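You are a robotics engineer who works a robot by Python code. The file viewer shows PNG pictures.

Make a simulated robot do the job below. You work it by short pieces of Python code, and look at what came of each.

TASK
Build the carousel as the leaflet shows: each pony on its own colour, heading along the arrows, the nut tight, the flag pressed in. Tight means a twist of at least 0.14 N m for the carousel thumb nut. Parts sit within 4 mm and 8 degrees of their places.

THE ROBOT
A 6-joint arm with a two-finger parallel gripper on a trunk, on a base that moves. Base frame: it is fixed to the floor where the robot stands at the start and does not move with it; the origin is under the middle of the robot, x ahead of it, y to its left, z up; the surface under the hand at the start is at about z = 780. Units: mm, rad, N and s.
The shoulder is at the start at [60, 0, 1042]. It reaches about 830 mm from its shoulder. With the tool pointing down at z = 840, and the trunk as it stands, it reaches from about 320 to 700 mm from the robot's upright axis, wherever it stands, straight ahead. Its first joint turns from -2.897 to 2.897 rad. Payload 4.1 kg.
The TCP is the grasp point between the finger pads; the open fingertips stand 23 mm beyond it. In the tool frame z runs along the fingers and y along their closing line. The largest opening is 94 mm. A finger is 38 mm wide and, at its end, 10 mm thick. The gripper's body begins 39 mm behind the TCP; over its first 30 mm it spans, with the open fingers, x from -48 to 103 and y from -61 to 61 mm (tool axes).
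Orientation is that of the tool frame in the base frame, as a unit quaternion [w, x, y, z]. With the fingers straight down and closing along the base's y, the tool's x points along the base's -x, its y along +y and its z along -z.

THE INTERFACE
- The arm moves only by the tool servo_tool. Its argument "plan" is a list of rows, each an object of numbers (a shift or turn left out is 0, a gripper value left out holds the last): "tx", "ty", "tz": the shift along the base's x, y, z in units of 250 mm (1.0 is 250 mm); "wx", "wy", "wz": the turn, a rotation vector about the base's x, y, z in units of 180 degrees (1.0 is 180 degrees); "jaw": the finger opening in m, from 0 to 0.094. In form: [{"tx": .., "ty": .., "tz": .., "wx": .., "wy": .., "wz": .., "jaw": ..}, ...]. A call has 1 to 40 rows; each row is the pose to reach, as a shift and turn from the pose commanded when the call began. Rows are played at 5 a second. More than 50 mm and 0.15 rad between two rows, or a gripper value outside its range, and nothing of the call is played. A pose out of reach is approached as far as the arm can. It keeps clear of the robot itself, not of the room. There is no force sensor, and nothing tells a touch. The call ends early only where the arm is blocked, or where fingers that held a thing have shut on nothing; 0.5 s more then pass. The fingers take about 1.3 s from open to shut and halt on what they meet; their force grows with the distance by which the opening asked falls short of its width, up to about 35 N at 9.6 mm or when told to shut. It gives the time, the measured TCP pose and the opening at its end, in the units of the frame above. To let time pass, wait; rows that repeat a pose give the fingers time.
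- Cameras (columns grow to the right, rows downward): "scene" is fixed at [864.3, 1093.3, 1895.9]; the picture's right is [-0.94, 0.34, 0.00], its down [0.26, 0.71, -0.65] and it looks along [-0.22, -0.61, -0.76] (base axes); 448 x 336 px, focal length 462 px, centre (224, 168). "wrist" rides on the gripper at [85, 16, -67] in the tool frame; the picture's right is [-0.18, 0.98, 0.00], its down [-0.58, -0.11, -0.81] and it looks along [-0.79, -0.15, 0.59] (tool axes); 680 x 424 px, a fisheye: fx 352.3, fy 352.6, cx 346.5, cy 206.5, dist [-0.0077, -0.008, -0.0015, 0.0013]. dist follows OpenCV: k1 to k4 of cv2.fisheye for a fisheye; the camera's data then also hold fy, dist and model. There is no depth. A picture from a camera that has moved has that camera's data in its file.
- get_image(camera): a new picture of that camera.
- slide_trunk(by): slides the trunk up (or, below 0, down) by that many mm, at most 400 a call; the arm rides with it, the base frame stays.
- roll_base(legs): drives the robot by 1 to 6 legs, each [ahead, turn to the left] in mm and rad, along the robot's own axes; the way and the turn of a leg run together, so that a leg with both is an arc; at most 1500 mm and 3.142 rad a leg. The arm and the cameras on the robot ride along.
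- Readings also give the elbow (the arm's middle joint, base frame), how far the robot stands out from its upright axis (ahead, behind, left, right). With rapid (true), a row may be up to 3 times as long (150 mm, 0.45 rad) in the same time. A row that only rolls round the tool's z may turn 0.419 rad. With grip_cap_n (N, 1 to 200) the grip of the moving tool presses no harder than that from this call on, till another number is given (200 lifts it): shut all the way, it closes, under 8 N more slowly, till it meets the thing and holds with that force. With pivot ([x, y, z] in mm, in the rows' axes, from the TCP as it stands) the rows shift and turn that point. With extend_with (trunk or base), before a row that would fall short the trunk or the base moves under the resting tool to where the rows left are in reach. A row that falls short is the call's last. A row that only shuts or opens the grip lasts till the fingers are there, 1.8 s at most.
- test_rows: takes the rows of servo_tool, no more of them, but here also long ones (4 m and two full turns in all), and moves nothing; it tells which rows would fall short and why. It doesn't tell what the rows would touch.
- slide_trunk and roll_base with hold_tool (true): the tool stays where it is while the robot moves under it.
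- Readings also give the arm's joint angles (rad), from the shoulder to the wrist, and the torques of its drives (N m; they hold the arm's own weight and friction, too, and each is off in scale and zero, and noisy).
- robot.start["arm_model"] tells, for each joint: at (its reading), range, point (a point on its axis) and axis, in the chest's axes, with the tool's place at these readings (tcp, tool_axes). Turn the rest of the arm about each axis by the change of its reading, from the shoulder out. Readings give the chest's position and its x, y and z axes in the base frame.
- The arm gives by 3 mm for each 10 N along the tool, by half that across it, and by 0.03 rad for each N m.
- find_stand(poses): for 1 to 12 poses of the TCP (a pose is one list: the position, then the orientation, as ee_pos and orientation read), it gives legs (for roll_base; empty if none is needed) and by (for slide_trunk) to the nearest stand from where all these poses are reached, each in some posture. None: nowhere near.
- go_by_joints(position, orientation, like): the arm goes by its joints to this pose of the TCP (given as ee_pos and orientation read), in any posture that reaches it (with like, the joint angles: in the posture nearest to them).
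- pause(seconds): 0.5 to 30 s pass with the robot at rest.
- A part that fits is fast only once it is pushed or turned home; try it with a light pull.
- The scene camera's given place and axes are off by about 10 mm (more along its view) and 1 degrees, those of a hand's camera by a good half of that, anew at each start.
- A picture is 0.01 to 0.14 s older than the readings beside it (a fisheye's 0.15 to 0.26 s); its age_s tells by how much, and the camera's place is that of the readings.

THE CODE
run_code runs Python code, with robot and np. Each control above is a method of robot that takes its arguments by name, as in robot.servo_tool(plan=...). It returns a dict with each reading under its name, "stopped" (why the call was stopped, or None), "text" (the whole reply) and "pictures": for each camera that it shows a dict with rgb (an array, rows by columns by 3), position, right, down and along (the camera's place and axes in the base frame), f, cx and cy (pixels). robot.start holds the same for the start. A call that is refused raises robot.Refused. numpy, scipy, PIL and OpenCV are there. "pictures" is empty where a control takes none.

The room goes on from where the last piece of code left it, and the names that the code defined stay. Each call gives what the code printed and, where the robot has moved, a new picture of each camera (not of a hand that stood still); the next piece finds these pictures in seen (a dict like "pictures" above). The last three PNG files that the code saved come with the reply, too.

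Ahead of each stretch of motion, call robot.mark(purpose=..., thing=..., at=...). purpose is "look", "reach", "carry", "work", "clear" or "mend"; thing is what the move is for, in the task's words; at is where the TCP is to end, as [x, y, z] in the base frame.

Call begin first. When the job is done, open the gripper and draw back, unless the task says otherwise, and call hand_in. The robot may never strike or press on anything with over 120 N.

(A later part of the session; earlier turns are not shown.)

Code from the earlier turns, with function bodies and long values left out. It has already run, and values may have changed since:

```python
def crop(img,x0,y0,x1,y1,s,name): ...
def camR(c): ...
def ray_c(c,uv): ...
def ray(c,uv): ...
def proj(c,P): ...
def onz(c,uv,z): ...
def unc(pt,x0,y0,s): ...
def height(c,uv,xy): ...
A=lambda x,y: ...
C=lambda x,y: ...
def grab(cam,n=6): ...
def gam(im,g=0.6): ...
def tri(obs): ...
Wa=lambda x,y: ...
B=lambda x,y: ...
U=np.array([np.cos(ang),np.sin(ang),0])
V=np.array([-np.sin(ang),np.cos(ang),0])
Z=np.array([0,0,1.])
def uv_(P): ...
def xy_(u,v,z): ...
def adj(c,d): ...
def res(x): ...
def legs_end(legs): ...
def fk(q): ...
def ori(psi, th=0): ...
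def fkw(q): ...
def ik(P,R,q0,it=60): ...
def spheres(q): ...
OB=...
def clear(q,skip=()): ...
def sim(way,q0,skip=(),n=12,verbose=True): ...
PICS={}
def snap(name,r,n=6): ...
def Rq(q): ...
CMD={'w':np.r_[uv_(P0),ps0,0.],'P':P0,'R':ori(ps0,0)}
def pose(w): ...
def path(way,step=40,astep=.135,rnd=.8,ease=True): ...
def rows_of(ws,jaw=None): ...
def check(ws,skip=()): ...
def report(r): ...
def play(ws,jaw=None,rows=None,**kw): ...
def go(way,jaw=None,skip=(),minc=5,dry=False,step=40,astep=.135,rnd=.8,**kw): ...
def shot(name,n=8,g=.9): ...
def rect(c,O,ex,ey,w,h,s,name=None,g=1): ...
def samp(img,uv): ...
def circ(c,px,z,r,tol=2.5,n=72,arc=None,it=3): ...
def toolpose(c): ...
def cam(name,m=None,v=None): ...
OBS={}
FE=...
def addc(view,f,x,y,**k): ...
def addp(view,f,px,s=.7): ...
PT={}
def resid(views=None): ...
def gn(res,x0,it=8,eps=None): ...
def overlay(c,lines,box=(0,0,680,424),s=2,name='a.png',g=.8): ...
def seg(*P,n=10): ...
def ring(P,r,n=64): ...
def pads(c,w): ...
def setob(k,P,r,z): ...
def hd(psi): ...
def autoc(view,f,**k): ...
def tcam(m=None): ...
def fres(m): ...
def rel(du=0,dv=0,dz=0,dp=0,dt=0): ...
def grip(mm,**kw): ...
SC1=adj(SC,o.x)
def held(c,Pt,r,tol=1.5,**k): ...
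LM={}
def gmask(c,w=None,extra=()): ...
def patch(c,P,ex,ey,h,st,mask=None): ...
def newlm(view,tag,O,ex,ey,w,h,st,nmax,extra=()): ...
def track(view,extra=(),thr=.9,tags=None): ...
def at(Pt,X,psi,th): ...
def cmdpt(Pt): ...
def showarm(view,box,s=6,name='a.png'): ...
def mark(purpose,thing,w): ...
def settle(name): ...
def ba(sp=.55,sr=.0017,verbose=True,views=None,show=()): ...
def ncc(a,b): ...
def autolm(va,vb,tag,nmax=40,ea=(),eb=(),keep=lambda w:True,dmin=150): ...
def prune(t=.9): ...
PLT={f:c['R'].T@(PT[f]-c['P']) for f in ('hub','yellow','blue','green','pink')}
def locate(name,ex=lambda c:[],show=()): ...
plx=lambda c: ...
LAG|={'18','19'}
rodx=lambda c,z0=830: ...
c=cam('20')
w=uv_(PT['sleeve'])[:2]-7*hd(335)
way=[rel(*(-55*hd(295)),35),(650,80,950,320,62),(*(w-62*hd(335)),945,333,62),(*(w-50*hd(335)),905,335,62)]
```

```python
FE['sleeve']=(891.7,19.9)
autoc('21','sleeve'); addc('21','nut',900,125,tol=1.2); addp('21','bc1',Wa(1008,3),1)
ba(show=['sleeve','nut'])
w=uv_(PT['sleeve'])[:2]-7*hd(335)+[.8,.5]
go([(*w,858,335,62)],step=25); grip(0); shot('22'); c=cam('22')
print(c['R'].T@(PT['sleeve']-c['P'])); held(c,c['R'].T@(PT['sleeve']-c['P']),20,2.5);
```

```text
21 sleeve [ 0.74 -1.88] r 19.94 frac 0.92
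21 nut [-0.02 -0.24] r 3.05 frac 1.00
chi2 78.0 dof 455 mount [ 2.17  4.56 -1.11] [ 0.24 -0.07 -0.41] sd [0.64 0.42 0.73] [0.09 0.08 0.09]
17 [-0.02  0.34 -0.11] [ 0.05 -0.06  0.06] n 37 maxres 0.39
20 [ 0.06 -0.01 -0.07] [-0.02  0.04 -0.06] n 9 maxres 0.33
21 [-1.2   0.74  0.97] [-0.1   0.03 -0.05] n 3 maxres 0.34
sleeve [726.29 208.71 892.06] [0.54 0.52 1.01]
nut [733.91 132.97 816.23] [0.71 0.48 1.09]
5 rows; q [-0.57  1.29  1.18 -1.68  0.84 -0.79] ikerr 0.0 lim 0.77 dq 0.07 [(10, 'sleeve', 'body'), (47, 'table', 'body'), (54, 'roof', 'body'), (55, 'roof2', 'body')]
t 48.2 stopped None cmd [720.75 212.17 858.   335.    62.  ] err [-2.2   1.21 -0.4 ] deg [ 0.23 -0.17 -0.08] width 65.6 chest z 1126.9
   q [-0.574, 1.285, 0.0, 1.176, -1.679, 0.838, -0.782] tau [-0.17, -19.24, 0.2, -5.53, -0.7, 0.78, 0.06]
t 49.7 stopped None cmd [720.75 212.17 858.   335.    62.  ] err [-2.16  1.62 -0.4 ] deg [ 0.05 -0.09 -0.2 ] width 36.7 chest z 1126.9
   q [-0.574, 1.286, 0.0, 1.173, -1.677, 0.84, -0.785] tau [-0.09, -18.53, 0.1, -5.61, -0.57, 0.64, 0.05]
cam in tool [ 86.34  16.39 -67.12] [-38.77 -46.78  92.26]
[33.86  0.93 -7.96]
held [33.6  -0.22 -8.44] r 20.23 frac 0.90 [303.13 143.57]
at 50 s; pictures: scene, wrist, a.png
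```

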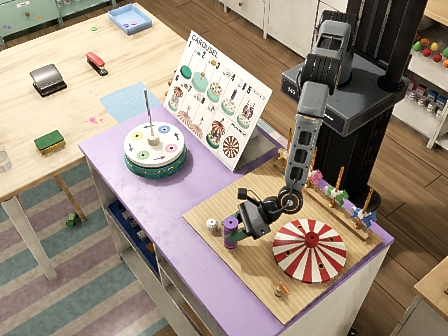

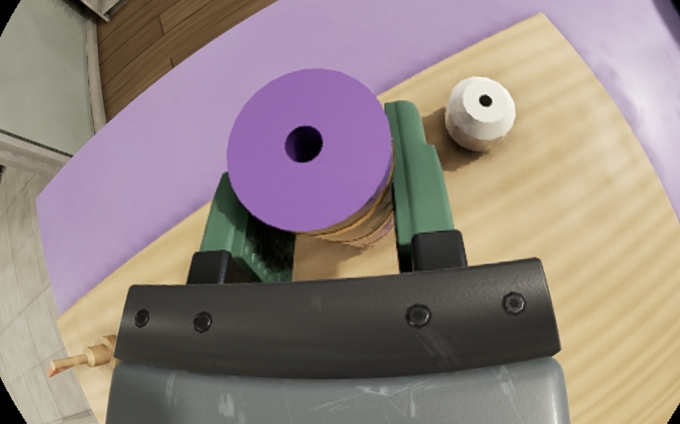

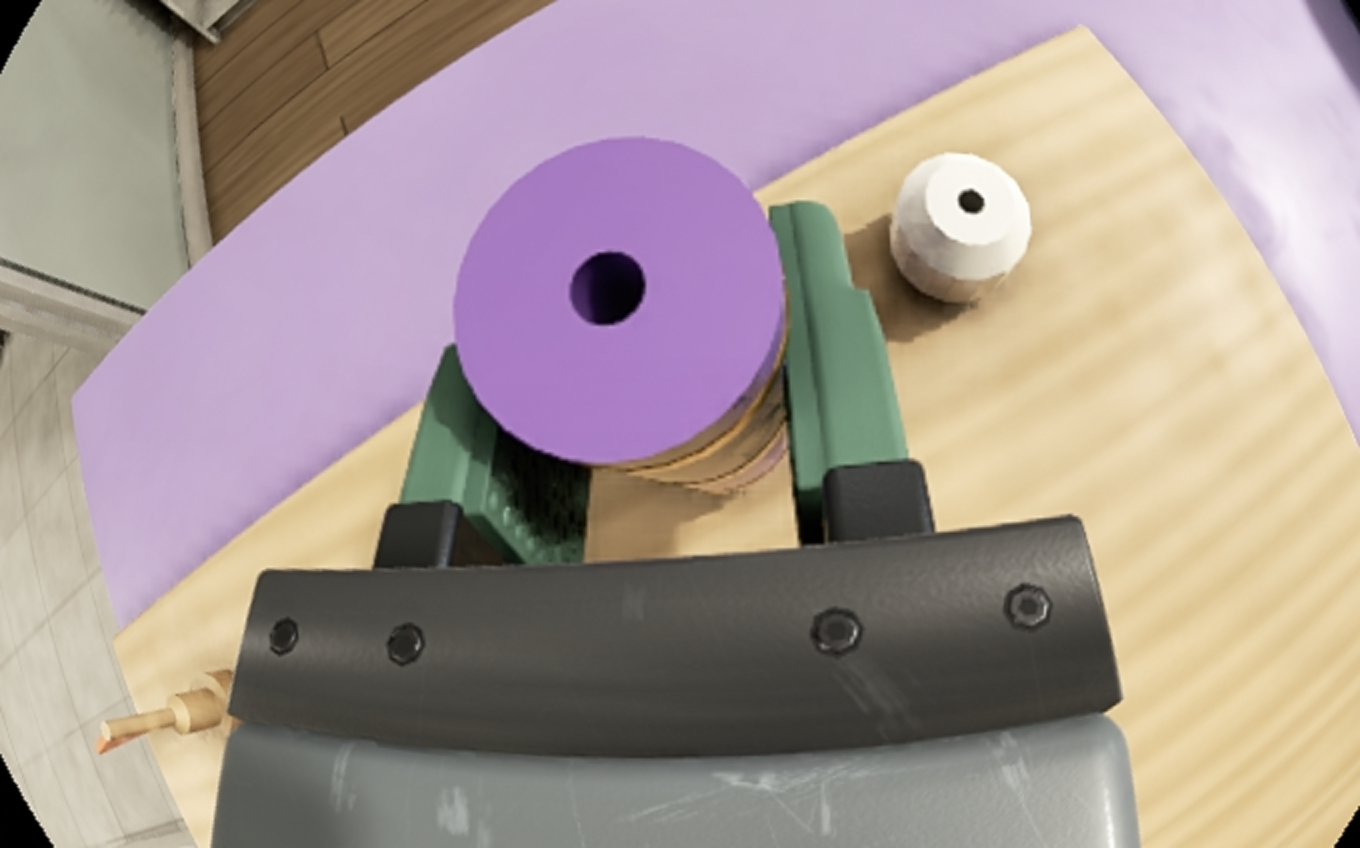

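```python
addc('22','nut',970,201,tol=1.2); addp('22','bc1',Wa(1084,25),1); addp('22','bc2',Wa(113,637),1); addp('22','flagtop',Wa(105,728),.8); ba(show=['nut','flagtop','bc1','bc2'])
c=cam('22'); d=held(c,c['R'].T@(PT['sleeve']-c['P']),20,2.5); X=c['position']+(d['ctr']-c['position'])*20/d['r']
ST=c['R'].T@(X-c['P']); SUP=c['R'].T@Z; print(ST,SUP); SB=ST-106*SUP
tgt=at(SB,PT['rodtop']+6*Z,295,62)+[1.3,.3,0,0,0]; print(tgt)
mark('carry','sleeve',[*tgt[:2],949]); OB.pop('sleeve')
go([rel(0,0,90),(700,60,1110,315,62),(690,-130,1160,297,62),tgt],step=38)
slx=lambda c:[np.vstack([ring(c['P']+c['R']@P,22) for P in (ST,SB)])]
c=locate('23',slx); held(c,ST,20,2); print('bottom offset',uv_(PT['rodtop']-c['P']-c['R']@SB),'up',uv_(c['R']@SUP)*57.3)
overlay(c,[(ring(c['P']+c['R']@(ST-k*SUP),20),col) for k,col in [(0,(255,0,0)),(106,(0,0,255))]],(280,170,420,270),10,'b.png');
```

```text
22 nut [0.37 0.11] r 3.11 frac 1.00
chi2 79.3 dof 463 mount [ 2.13  4.54 -1.04] [ 0.24 -0.07 -0.42] sd [0.62 0.41 0.7 ] [0.09 0.08 0.09]
20 [ 0.05 -0.01 -0.07] [-0.02  0.04 -0.06] n 9 maxres 0.33
21 [-1.4   0.75  1.14] [-0.1   0.04 -0.05] n 3 maxres 0.52
22 [ 0.1  -0.04 -0.14] [-0.  0.  0.] n 4 maxres 0.56
bc1 [775.26  39.13 785.82] [1.05 0.8  1.39]
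bc2 [776.53 478.23 786.24] [0.83 2.75 2.63]
nut [733.71 132.99 816.31] [0.63 0.43 1.06]
flagtop [727.35 408.79 847.65] [0.86 1.22 1.36]
held [33.64 -0.2  -8.48] r 20.20 frac 0.90 [303.12 143.57]
[34.16 -0.01 -9.05] [ 0.88 -0.   -0.47]
[ 691.64 -215.97 1141.49  295.     62.  ]
18 rows; q [ 0.11  0.61  1.48 -1.34  0.87 -1.27] ikerr 0.0 lim 0.81 dq 0.09 [(61, 'table', 'body'), (67, 'roof', 'body'), (67, 'roof2', 'body'), (77, 'roof3', 'body')]
t 53.8 stopped None cmd [ 691.64 -215.97 1141.49  295.     62.  ] err [-1.01 -0.27  1.41] deg [-0.1  -0.09  0.06] width 36.7 chest z 1126.9
   q [0.105, 0.606, 0.0, 1.489, -1.349, 0.873, -1.269] tau [-0.41, -16.62, 0.17, -6.98, -0.94, 0.41, 0.03]
t 54.3 stopped None cmd [ 691.64 -215.97 1141.49  295.     62.  ] err [-1.06  0.17  1.41] deg [-0.17 -0.02  0.  ] width 36.7 chest z 1126.9
   q [0.103, 0.606, 0.0, 1.491, -1.347, 0.874, -1.269] tau [-0.05, -16.12, 0.12, -7.65, -0.96, 0.35, 0.01]
cam in tool [ 84.29  17.17 -67.78] [-38.82 -46.94  92.25]
23 tracked 45 ['L0', 'L2', 'L3', 'L5', 'L7', 'L8', 'L11', 'L12', 'L13', 'L14', 'L15', 'M1', 'M9', 'F0', 'F4', 'G2', 'G4', 'T5', 'A0', 'A1', 'A2', 'A3', 'A4', 'A5', 'A6', 'A7', 'A8', 'A9', 'A10', 'A11', 'A12', 'A13', 'A14', 'A15', 'A16', 'A17', 'A18', 'A19', 'A20', 'A21', 'A22', 'A23', 'A24', 'A25', 'A26']
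chi2 91.6 dof 552 mount [ 2.08  4.55 -1.08] [ 0.26 -0.07 -0.41] sd [0.61 0.41 0.7 ] [0.09 0.08 0.08]
21 [-1.42  0.77  1.17] [-0.1   0.05 -0.05] n 3 maxres 0.51
22 [ 0.1  -0.05 -0.13] [-0.  0.  0.] n 4 maxres 0.58
23 [ 0.33 -0.17 -0.73] [ 0.05 -0.04  0.07] n 45 maxres 0.30
pruned []
chi2 91.6 dof 552 mount [ 2.08  4.55 -1.08] [ 0.26 -0.07 -0.41] sd [0.61 0.41 0.7 ] [0.09 0.08 0.08]
21 [-1.42  0.77  1.17] [-0.1   0.05 -0.05] n 3 maxres 0.51
22 [ 0.1  -0.05 -0.13] [-0.  0.  0.] n 4 maxres 0.58
23 [ 0.33 -0.17 -0.73] [ 0.05 -0.04  0.07] n 45 maxres 0.30
actual-cmd [-1.6   0.17  0.74] [-0.09 -0.06  0.14]
held [34.15 -0.   -9.06] r 20.02 frac 0.61 [303.05 143.51]
bottom offset [ 0.09 -0.31 -6.39] up [ 0.01  0.05 57.3 ]
at 54 s; pictures: scene, wrist, a.png, b.png
```

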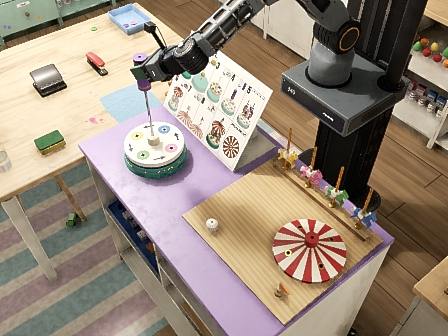

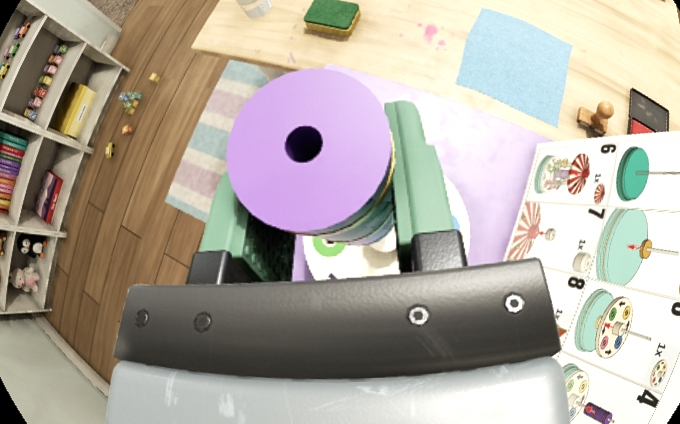

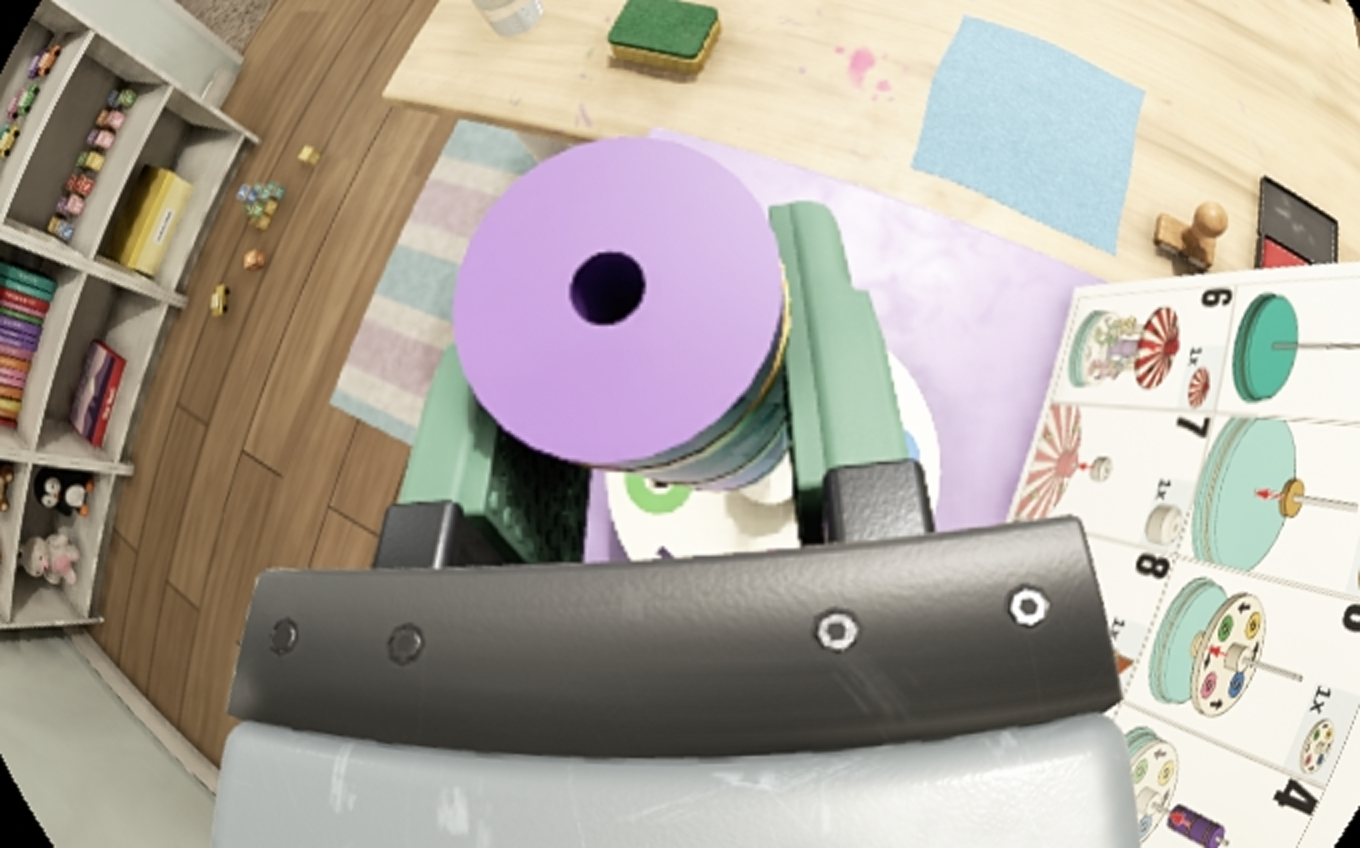

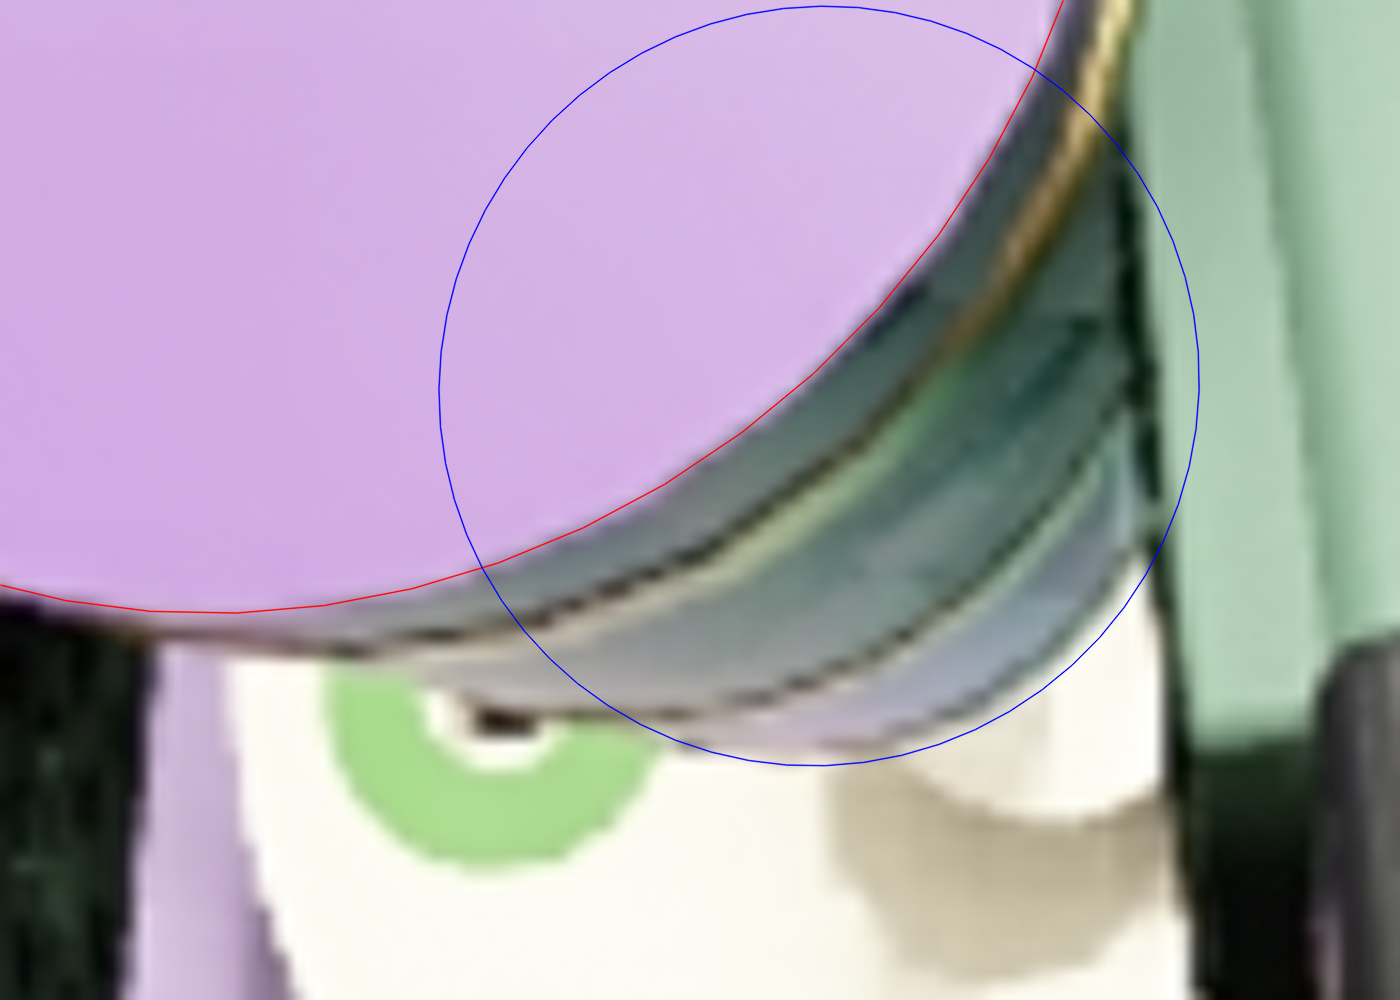

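```python
def side(c,X,w,z0,z1,s):
    n=np.cross(X-c['position'],Z); n/=np.linalg.norm(n); return rect(c,np.r_[X[:2],z1]-w/2*n,n,-Z,w,z1-z0,s)
S_=PT['sleeve']
L=[(ring(S_-k*Z,20),col) for k,col in [(0,(255,0,0)),(106,(0,0,255))]]+[(ring(S_-k*Z,20.3),(0,255,0)) for k in (10,53,96)]
overlay(cam('21'),L,(275,20,400,180),9,'a.png'); overlay(cam('14'),L,(0,145,130,250),10,'b.png')
overlay(cam('22'),[(ring(cam('22')['P']+cam('22')['R']@(ST-k*SUP),20),col) for k,col in [(0,(255,0,0)),(106,(0,0,255))]],(280,170,420,270),10,'c.png');
```

```text
at 54 s; pictures: a.png, b.png, c.png
```

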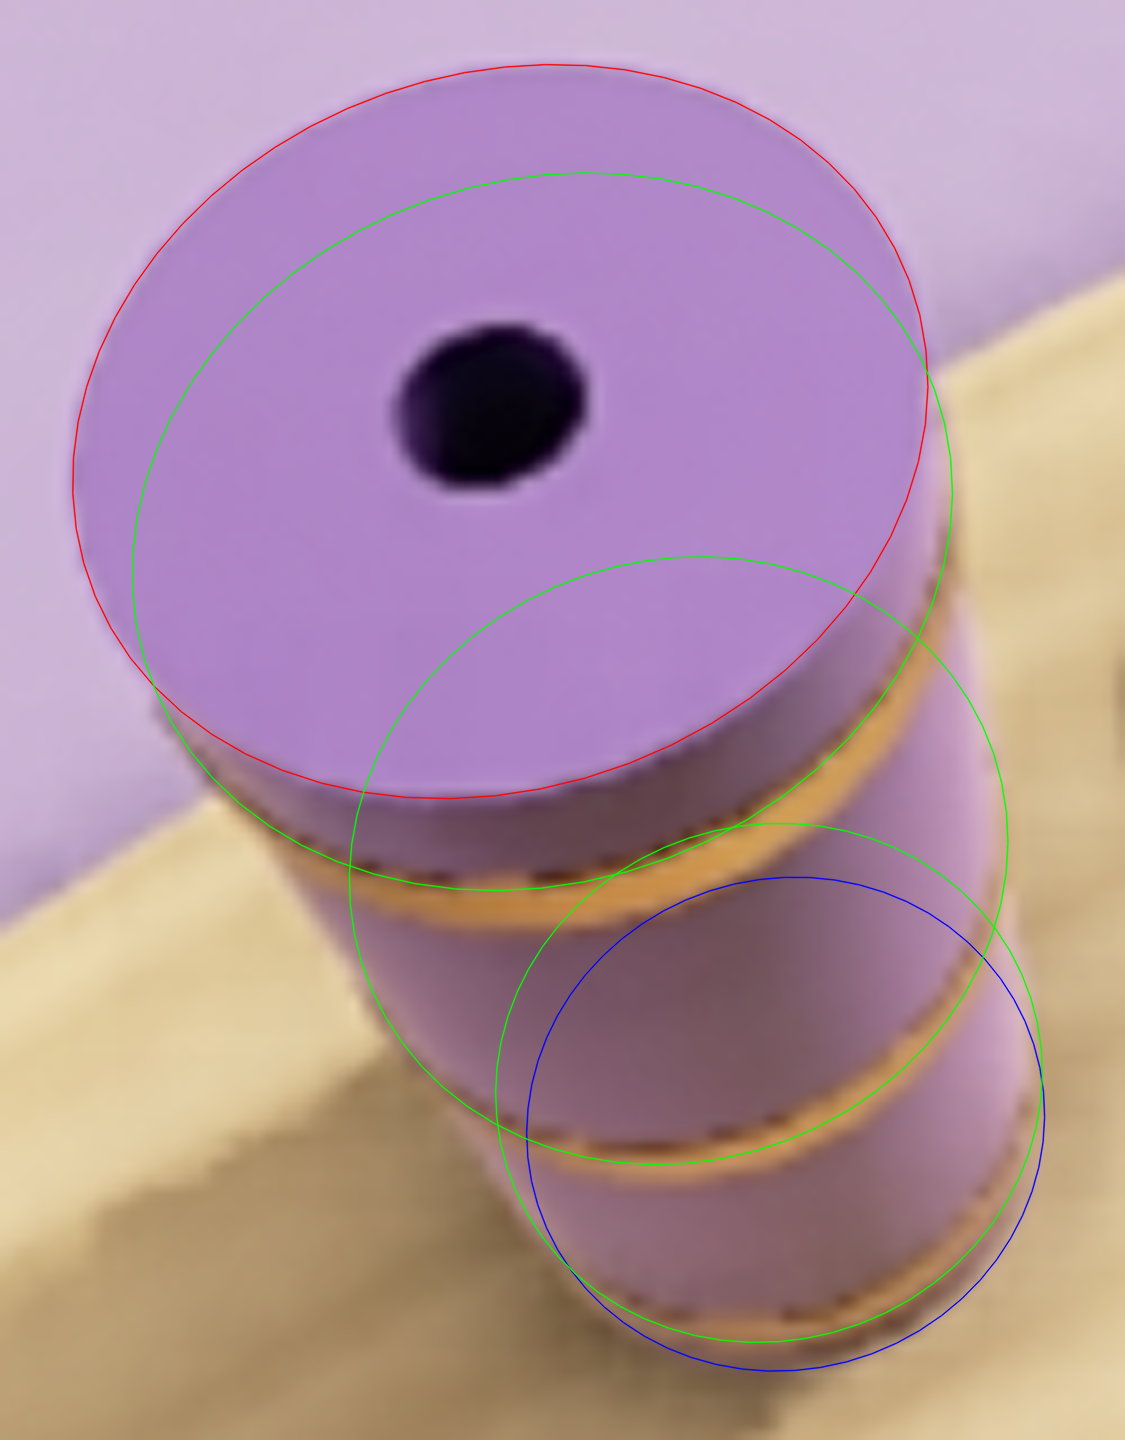

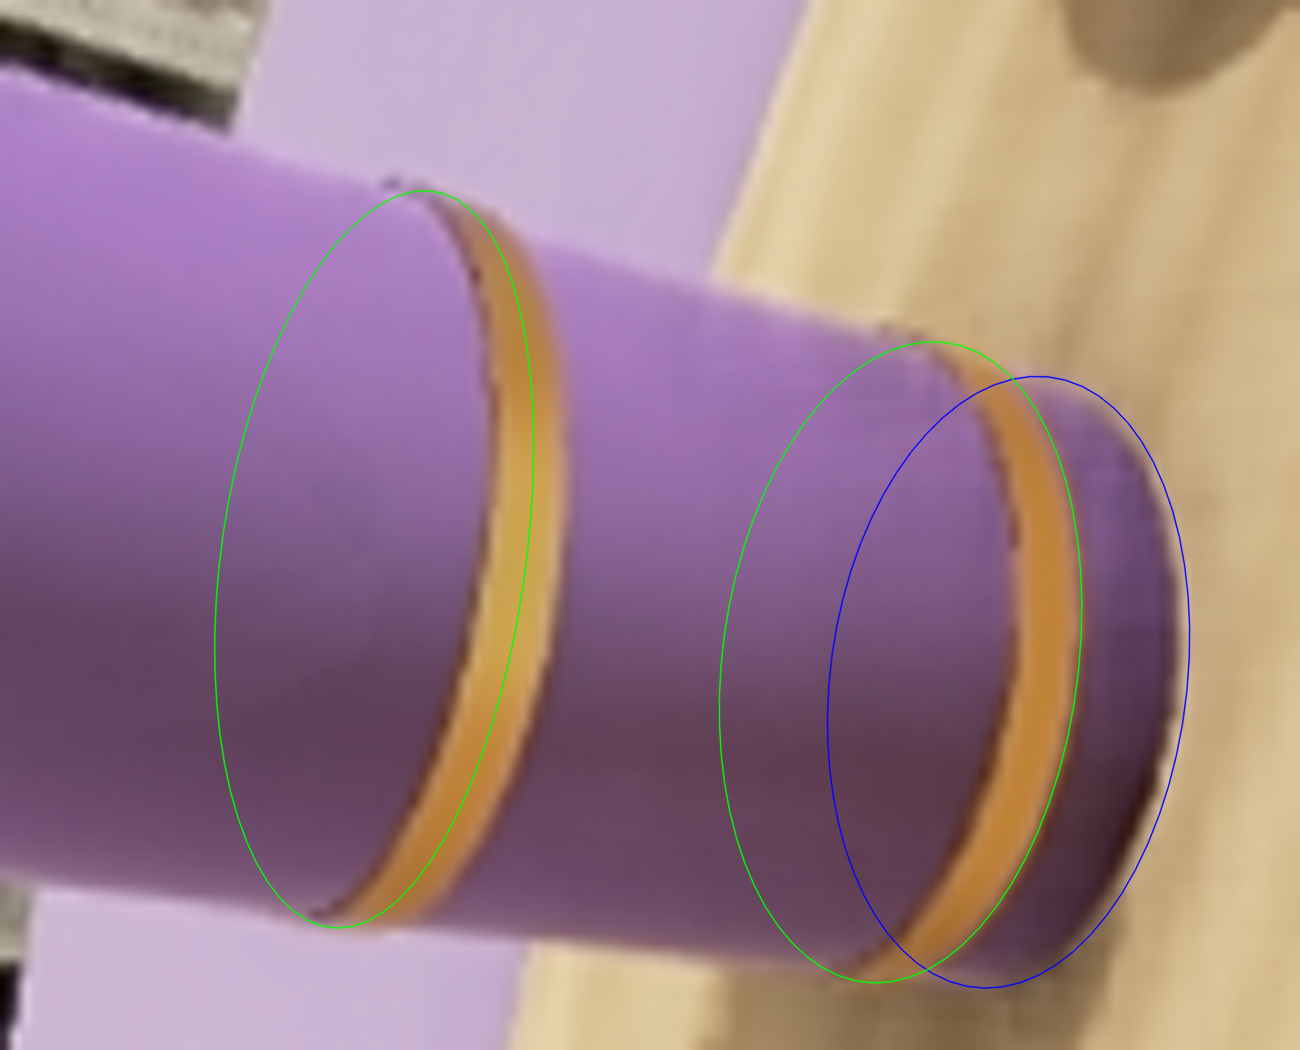

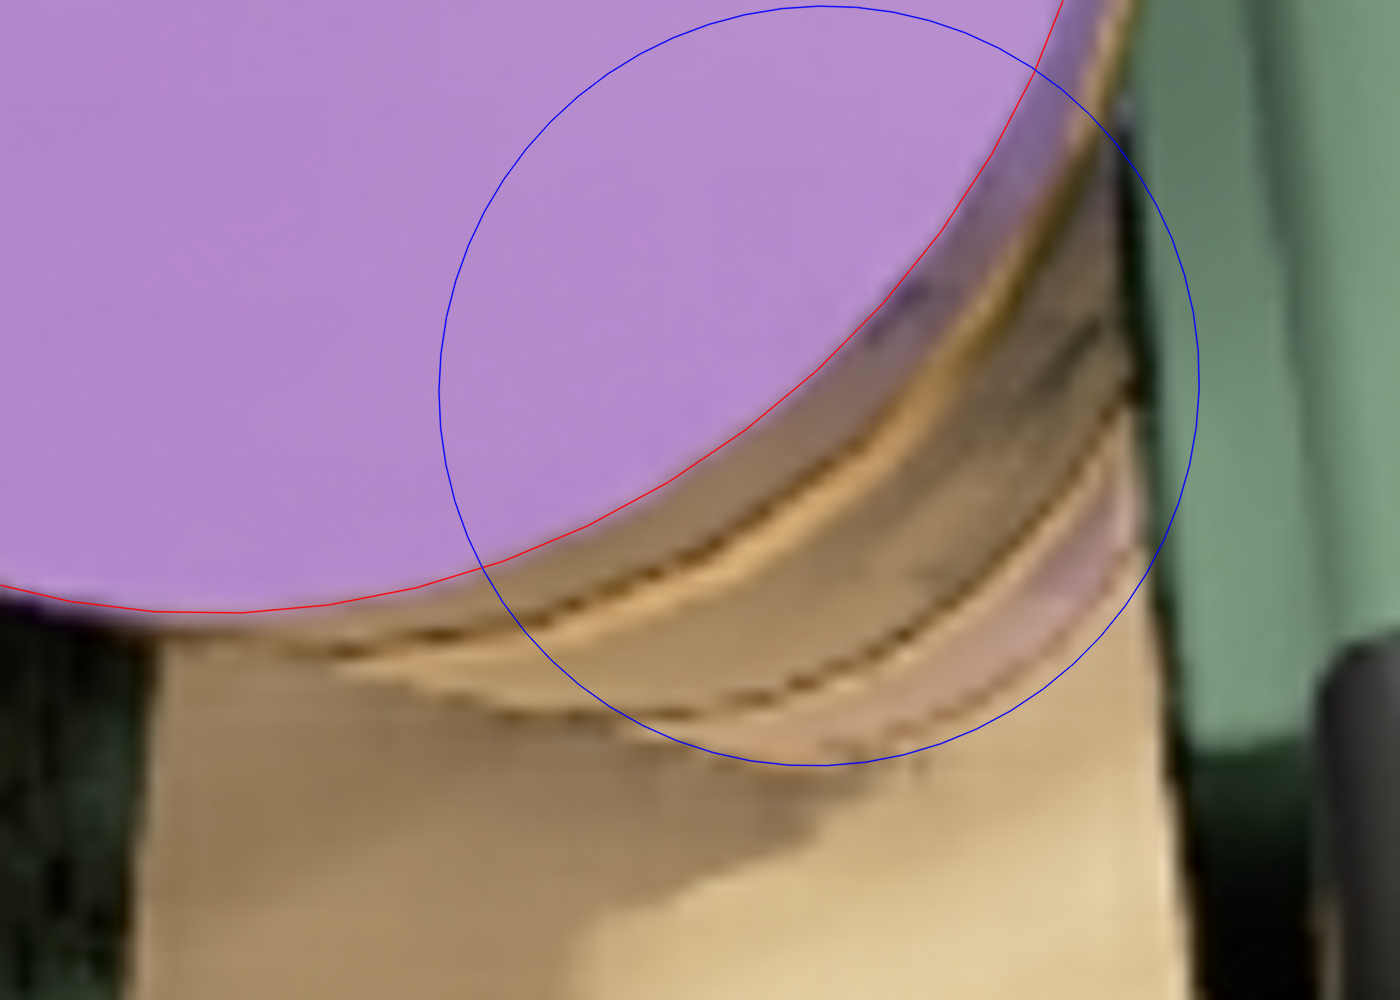

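```python
c=cam('23')
overlay(c,[(ring(c['P']+c['R']@(ST-k*SUP),20.2,180),(255,0,0)) for k in (9,49.7,90)],(310,190,410,260),14,'c.png');
for k in (9,49.7,90):
    X=c['P']+c['R']@(ST-k*SUP); out=[]
    for a0 in (110,130,150,170):
        an=np.radians(np.linspace(a0-8,a0+8,17)); D=np.cos(an)[:,None]*U+np.sin(an)[:,None]*V; rs=np.linspace(19,21.6,53)
        pr=samp(c['img'],proj(c,(X+D[:,None]*rs[None,:,None]).reshape(-1,3)).reshape(17,-1,2)).mean((0,2)); out.append(rs[pr.argmin()])
    print(k,np.array(out))
```

```text
9 [20.1  20.15 20.15 20.9 ]
49.7 [20.   19.95 19.85 19.95]
90 [19.  20.  19.9 19.8]
at 54 s; pictures: c.png
```

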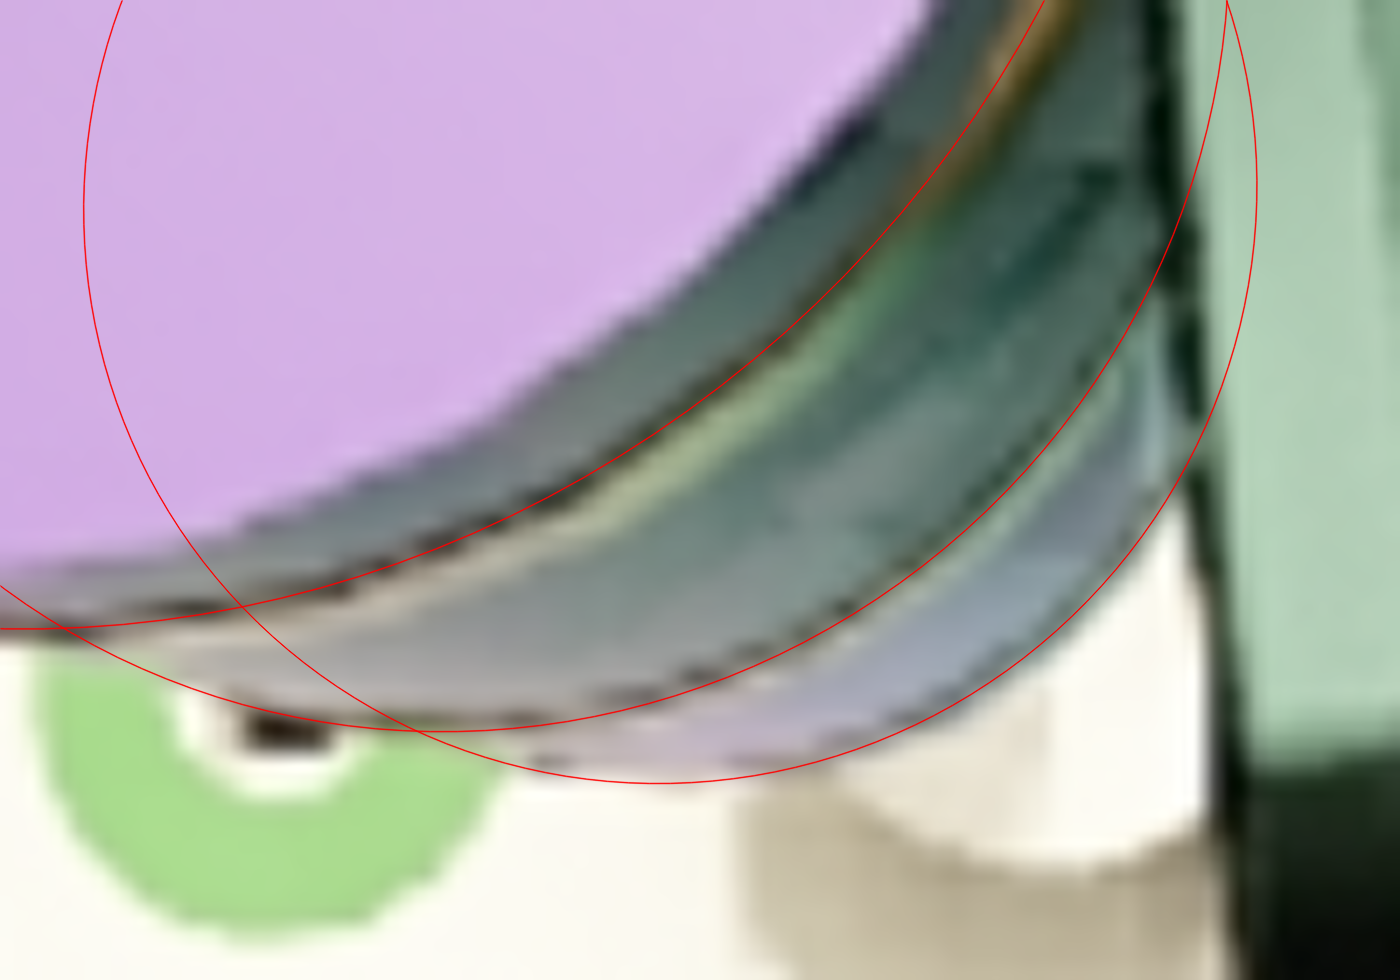

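```python
SB=ST-104.5*SUP
r=play([rel(-.2,0,-2.5),rel(-.2,0,-5),rel(-.2,0,-7.5),rel(-.2,0,-10),rel(-.2,0,-12.5),rel(-.2,0,-15)])
shot('24'); LAG.add('24'); c=cam('24'); d=held(c,ST,20,2)
ok=abs(d['r']-20)<.15 and np.linalg.norm(d['px']-[303.05,143.5])<1.5 and r['joint torques'][1]<-15.3 and r['ee_pos'][2]-CMD['P'][2]<2.2
print(ok)
if ok:
    go([rel(0,0,-177.5)],skip=('rod',),step=24); shot('25'); LAG.add('25'); held(cam('25'),ST,20,2)
```

```text
t 55.7 stopped None cmd [ 691.44 -215.97 1126.49  295.     62.  ] err [-0.73  0.55 -0.59] deg [-0.17 -0.02  0.  ] width 36.7 chest z 1126.9
   q [0.103, 0.63, 0.0, 1.503, -1.379, 0.866, -1.222] tau [0.16, -16.01, 0.42, -7.37, -0.96, 0.34, 0.03]
cam in tool [ 84.64  17.3  -66.04] [-38.82 -46.95  92.22]
held [34.16 -0.   -9.05] r 20.02 frac 0.58 [303.06 143.49]
True
10 rows; q [ 0.11  0.98  1.49 -1.67  0.85 -0.79] ikerr 0.0 lim 1.04 dq 0.06 [(66, 'hub', 'body'), (79, 'plat', 'body'), (106, 'base', 'body'), (133, 'leaf', 'fore')]
t 58.2 stopped None cmd [ 691.44 -215.97  948.99  295.     62.  ] err [-0.46 -0.18  1.21] deg [-0.17 -0.02  0.  ] width 36.7 chest z 1126.9
   q [0.103, 0.976, 0.0, 1.489, -1.667, 0.85, -0.784] tau [0.08, -18.38, 0.21, -6.26, -0.69, 0.79, 0.02]
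cam in tool [ 83.69  16.03 -66.35] [-38.84 -46.92  92.15]
held [34.14  0.   -9.08] r 19.98 frac 0.71 [303.09 143.59]
at 58 s; pictures: scene, wrist, a.png
```

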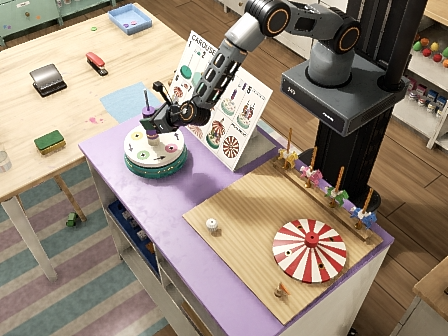

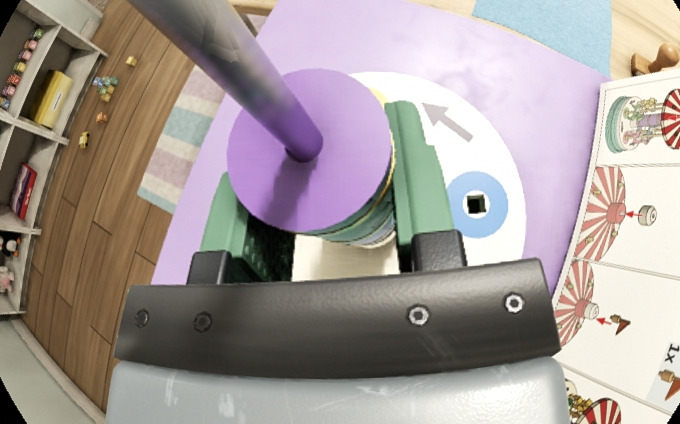

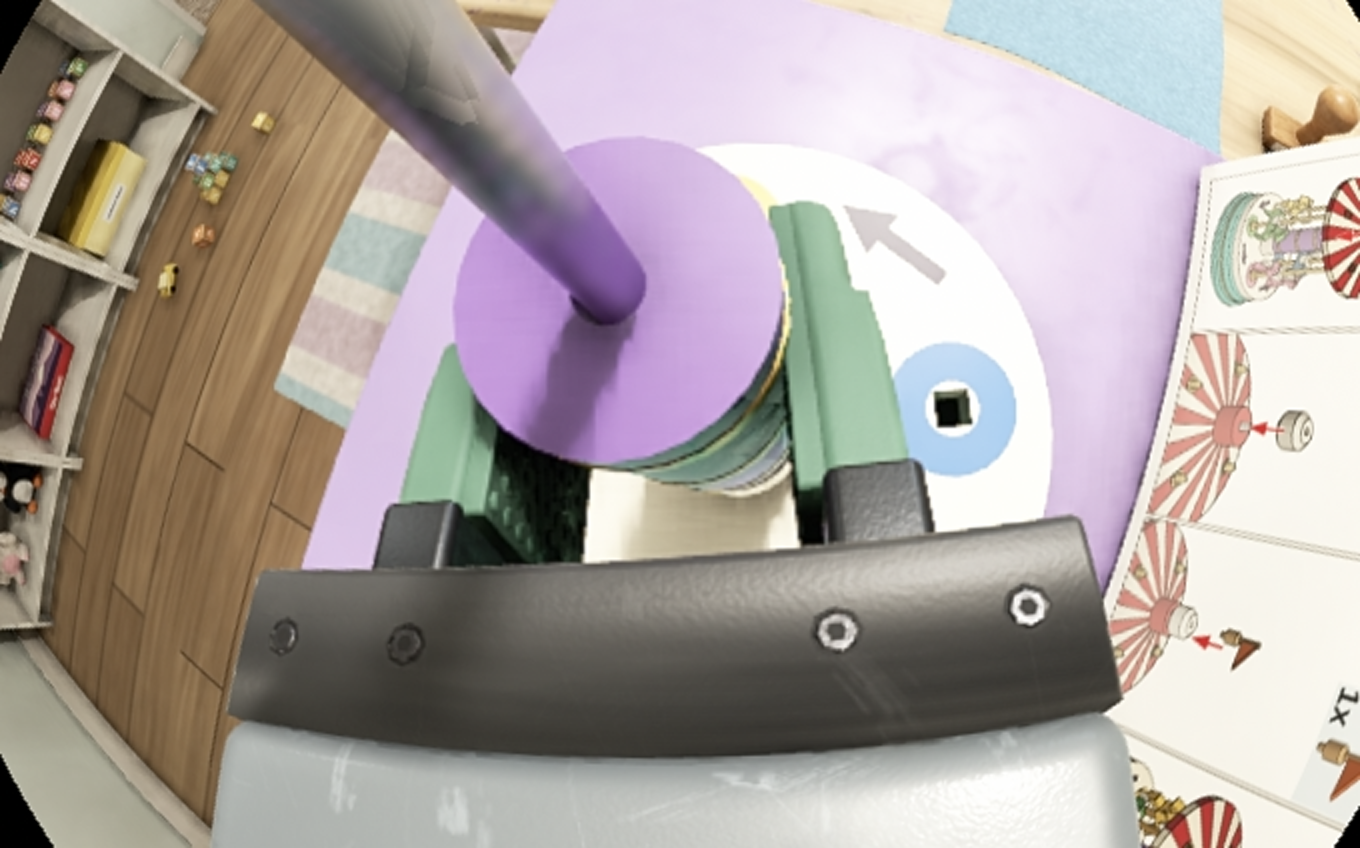

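```python
c3=cam('3'); D3=lambda x,y:unc((x,y),200,0,5)
for n,a,b in [('y foot',C(632,315),D3(871,772)),('p foot',C(766,422),D3(541,887)),('g foot',C(912,541),D3(262,995)),('y top',C(664,80),D3(889,1308))]:
    P,e=tri([(SC1,a),(c3,b)]); print(n,uv_(P),e)
print(uv_(tri([(cam('12'),Wa(1222,470)),(c3,D3(871,772))])[0]))
for n,a,b in [('y',C(632,315),C(664,80)),('p',C(766,422),C(815,190)),('g',C(912,541),C(975,313)),('b',C(1067,667),C(1152,443))]: print(n,uv_(onz(SC1,a,806)),uv_(onz(SC1,b,973)))
# leaflet panel 5 and the side of the yellow pony
rect(c3,xy_(408,165,985),-V,-Z,120,200,6,'a.png'); crop(PICS['12']['img'],570,150,680,424,4,'b.png')
t=tcam()
for px in [(541,259),(129,285),(560,350),(115,357)]:
    d=ray(t,px)[0]; print([ (t['position']+d*(x-t['position'][0])/d[0]).round(1) for x in (24,27,30)])
```

```text
y foot [410.96 109.04 803.27] [array([ 0.2, -0.2]), array([-0.3, -0.7])]
p foot [412.79 208.96 805.59] [array([ 0., -0.]), array([-0. , -0.1])]
g foot [412.6  309.65 805.81] [array([ 0.2, -0.2]), array([-0.2, -0.4])]
y top [412.46 110.1  977.77] [array([ 0.1, -0.2]), array([-0.4, -0.6])]
[410.88 108.8  804.76]
y [414.11 111.   806.  ] [409.36 107.31 973.  ]
p [413.3  209.22 806.  ] [408.38 207.66 973.  ]
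g [413.63 309.9  806.  ] [410.47 308.66 973.  ]
b [413.8  408.92 806.  ] [409.85 409.08 973.  ]
[array([ 24. ,  48.2, -38.9]), array([ 27. ,  46.8, -40.3]), array([ 30. ,  45.5, -41.7])]
[array([ 24. , -48.9, -38.6]), array([ 27. , -45.6, -40. ]), array([ 30. , -42.3, -41.5])]
[array([ 24. ,  47.7, -58. ]), array([ 27. ,  46.4, -58.4]), array([ 30. ,  45.1, -58.9])]
[array([ 24. , -47.8, -58.3]), array([ 27. , -44.5, -58.7]), array([ 30. , -41.3, -59.2])]
at 58 s; pictures: a.png, b.png
```

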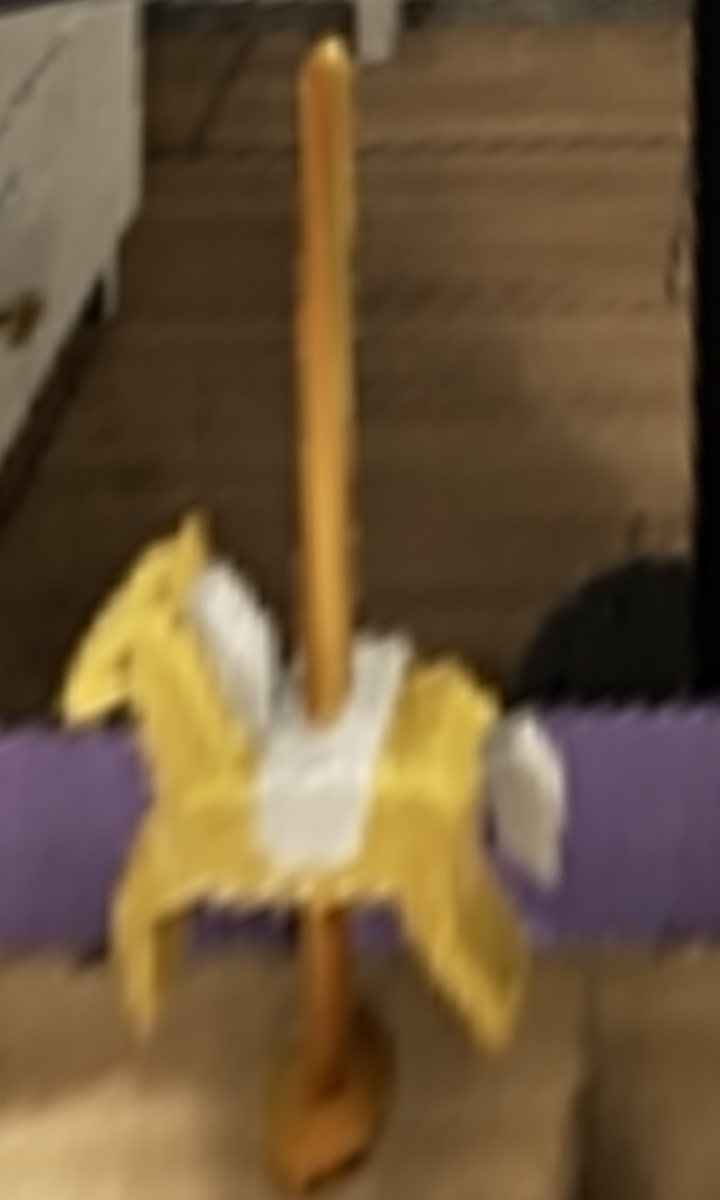

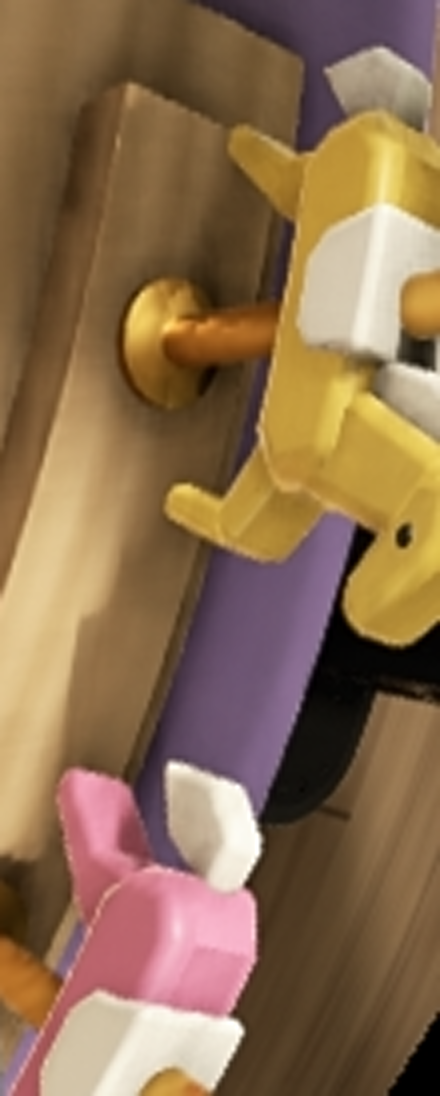

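```python
RACK={'yellow':109,'pink':209,'green':309,'blue':409}
for k,n in [('py','yellow'),('pp','pink'),('pg','green'),('pb','blue')]: setob(k,xy_(411.5,RACK[n],0),5,979)
def spheres(q):
    P,R,pts,axs=fkw(q); S=[]
    def cap(a,b,r,n,name):
        for t in np.linspace(0,1,n): S.append((a+(b-a)*t,r,name))
    cap(pts[1],pts[3],52,12,'upper'); cap(pts[3]-22*axs[3],pts[3]+22*axs[3],54,3,'elbow'); cap(pts[3],pts[4],50,4,'fore'); cap(pts[4],pts[5],42,9,'fore')
    cap(pts[5]-20*axs[5],pts[5]+20*axs[5],40,3,'wrist'); cap(pts[5],P-100*R[:,2],36,4,'flange')
    S.append((P+R@[94,20,-74],19,'cam')); cap(P+R@[25,5,-95],P+R@[90,19,-78],7,7,'cam')
    for z in (-39,-55,-70,-90):
        for x,y in [(sx*24,y) for sx in (1,-1) for y in (-49,-33,-16,0,16,33,49)]+[(x,sy*49) for x in (-8,8) for sy in (1,-1)]+[(-48,y) for y in (-28,-14,0,14,28)]: S.append((P+R@[x,y,z],0,'body'))
    return S
setob('sleeve',PT['rodtop'],20.5,980)
mark('clear','sleeve',CMD['w'])
grip(62); shot('26')
mark('reach','blue pony',[411.5,409,953])
way=[rel(*(-60*hd(295)),25),(560,170,1060,255,45),(462,420,1030,205,35)]
go(way,dry=True); go(way); c=settle('27')
```

```text
t 58.9 stopped None cmd [ 691.44 -215.97  948.99  295.     62.  ] err [-0.33 -0.12  1.21] deg [-0.17 -0.02  0.  ] width 62.6 chest z 1126.9
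   q [0.103, 0.976, 0.0, 1.487, -1.667, 0.85, -0.784] tau [0.14, -17.59, 0.18, -5.65, -0.64, 0.73, 0.0]
cam in tool [ 83.69  16.03 -66.35] [-38.82 -46.92  92.16]
20 rows; q [-0.84  1.28  0.42  0.24  2.01  0.42] ikerr 0.0 lim -0.00 dq 0.17 [(26, 'rod', 'cam'), (28, 'sleeve', 'body'), (80, 'hub', 'body'), (85, 'plat', 'body')]
every row is in reach
20 rows; q [-0.84  1.28  0.42  0.24  2.01  0.42] ikerr 0.0 lim -0.00 dq 0.17 [(26, 'rod', 'cam'), (28, 'sleeve', 'body'), (80, 'hub', 'body'), (85, 'plat', 'body')]
Traceback (most recent call last):
  File "code51", line 19, in <module>
    go(way,dry=True); go(way); c=settle('27')
                      ~~^^^^^
  File "code12", line 55, in go
    assert em<1 and lim>0.03 and c>=minc and len(ws)<=40,'unsafe'
           ^^^^^^^^^^^^^^^^^^^^^^^^^^^^^^^^^^^^^^^^^^^^^
AssertionError: unsafe
at 59 s; pictures: scene, wrist, a.png
```

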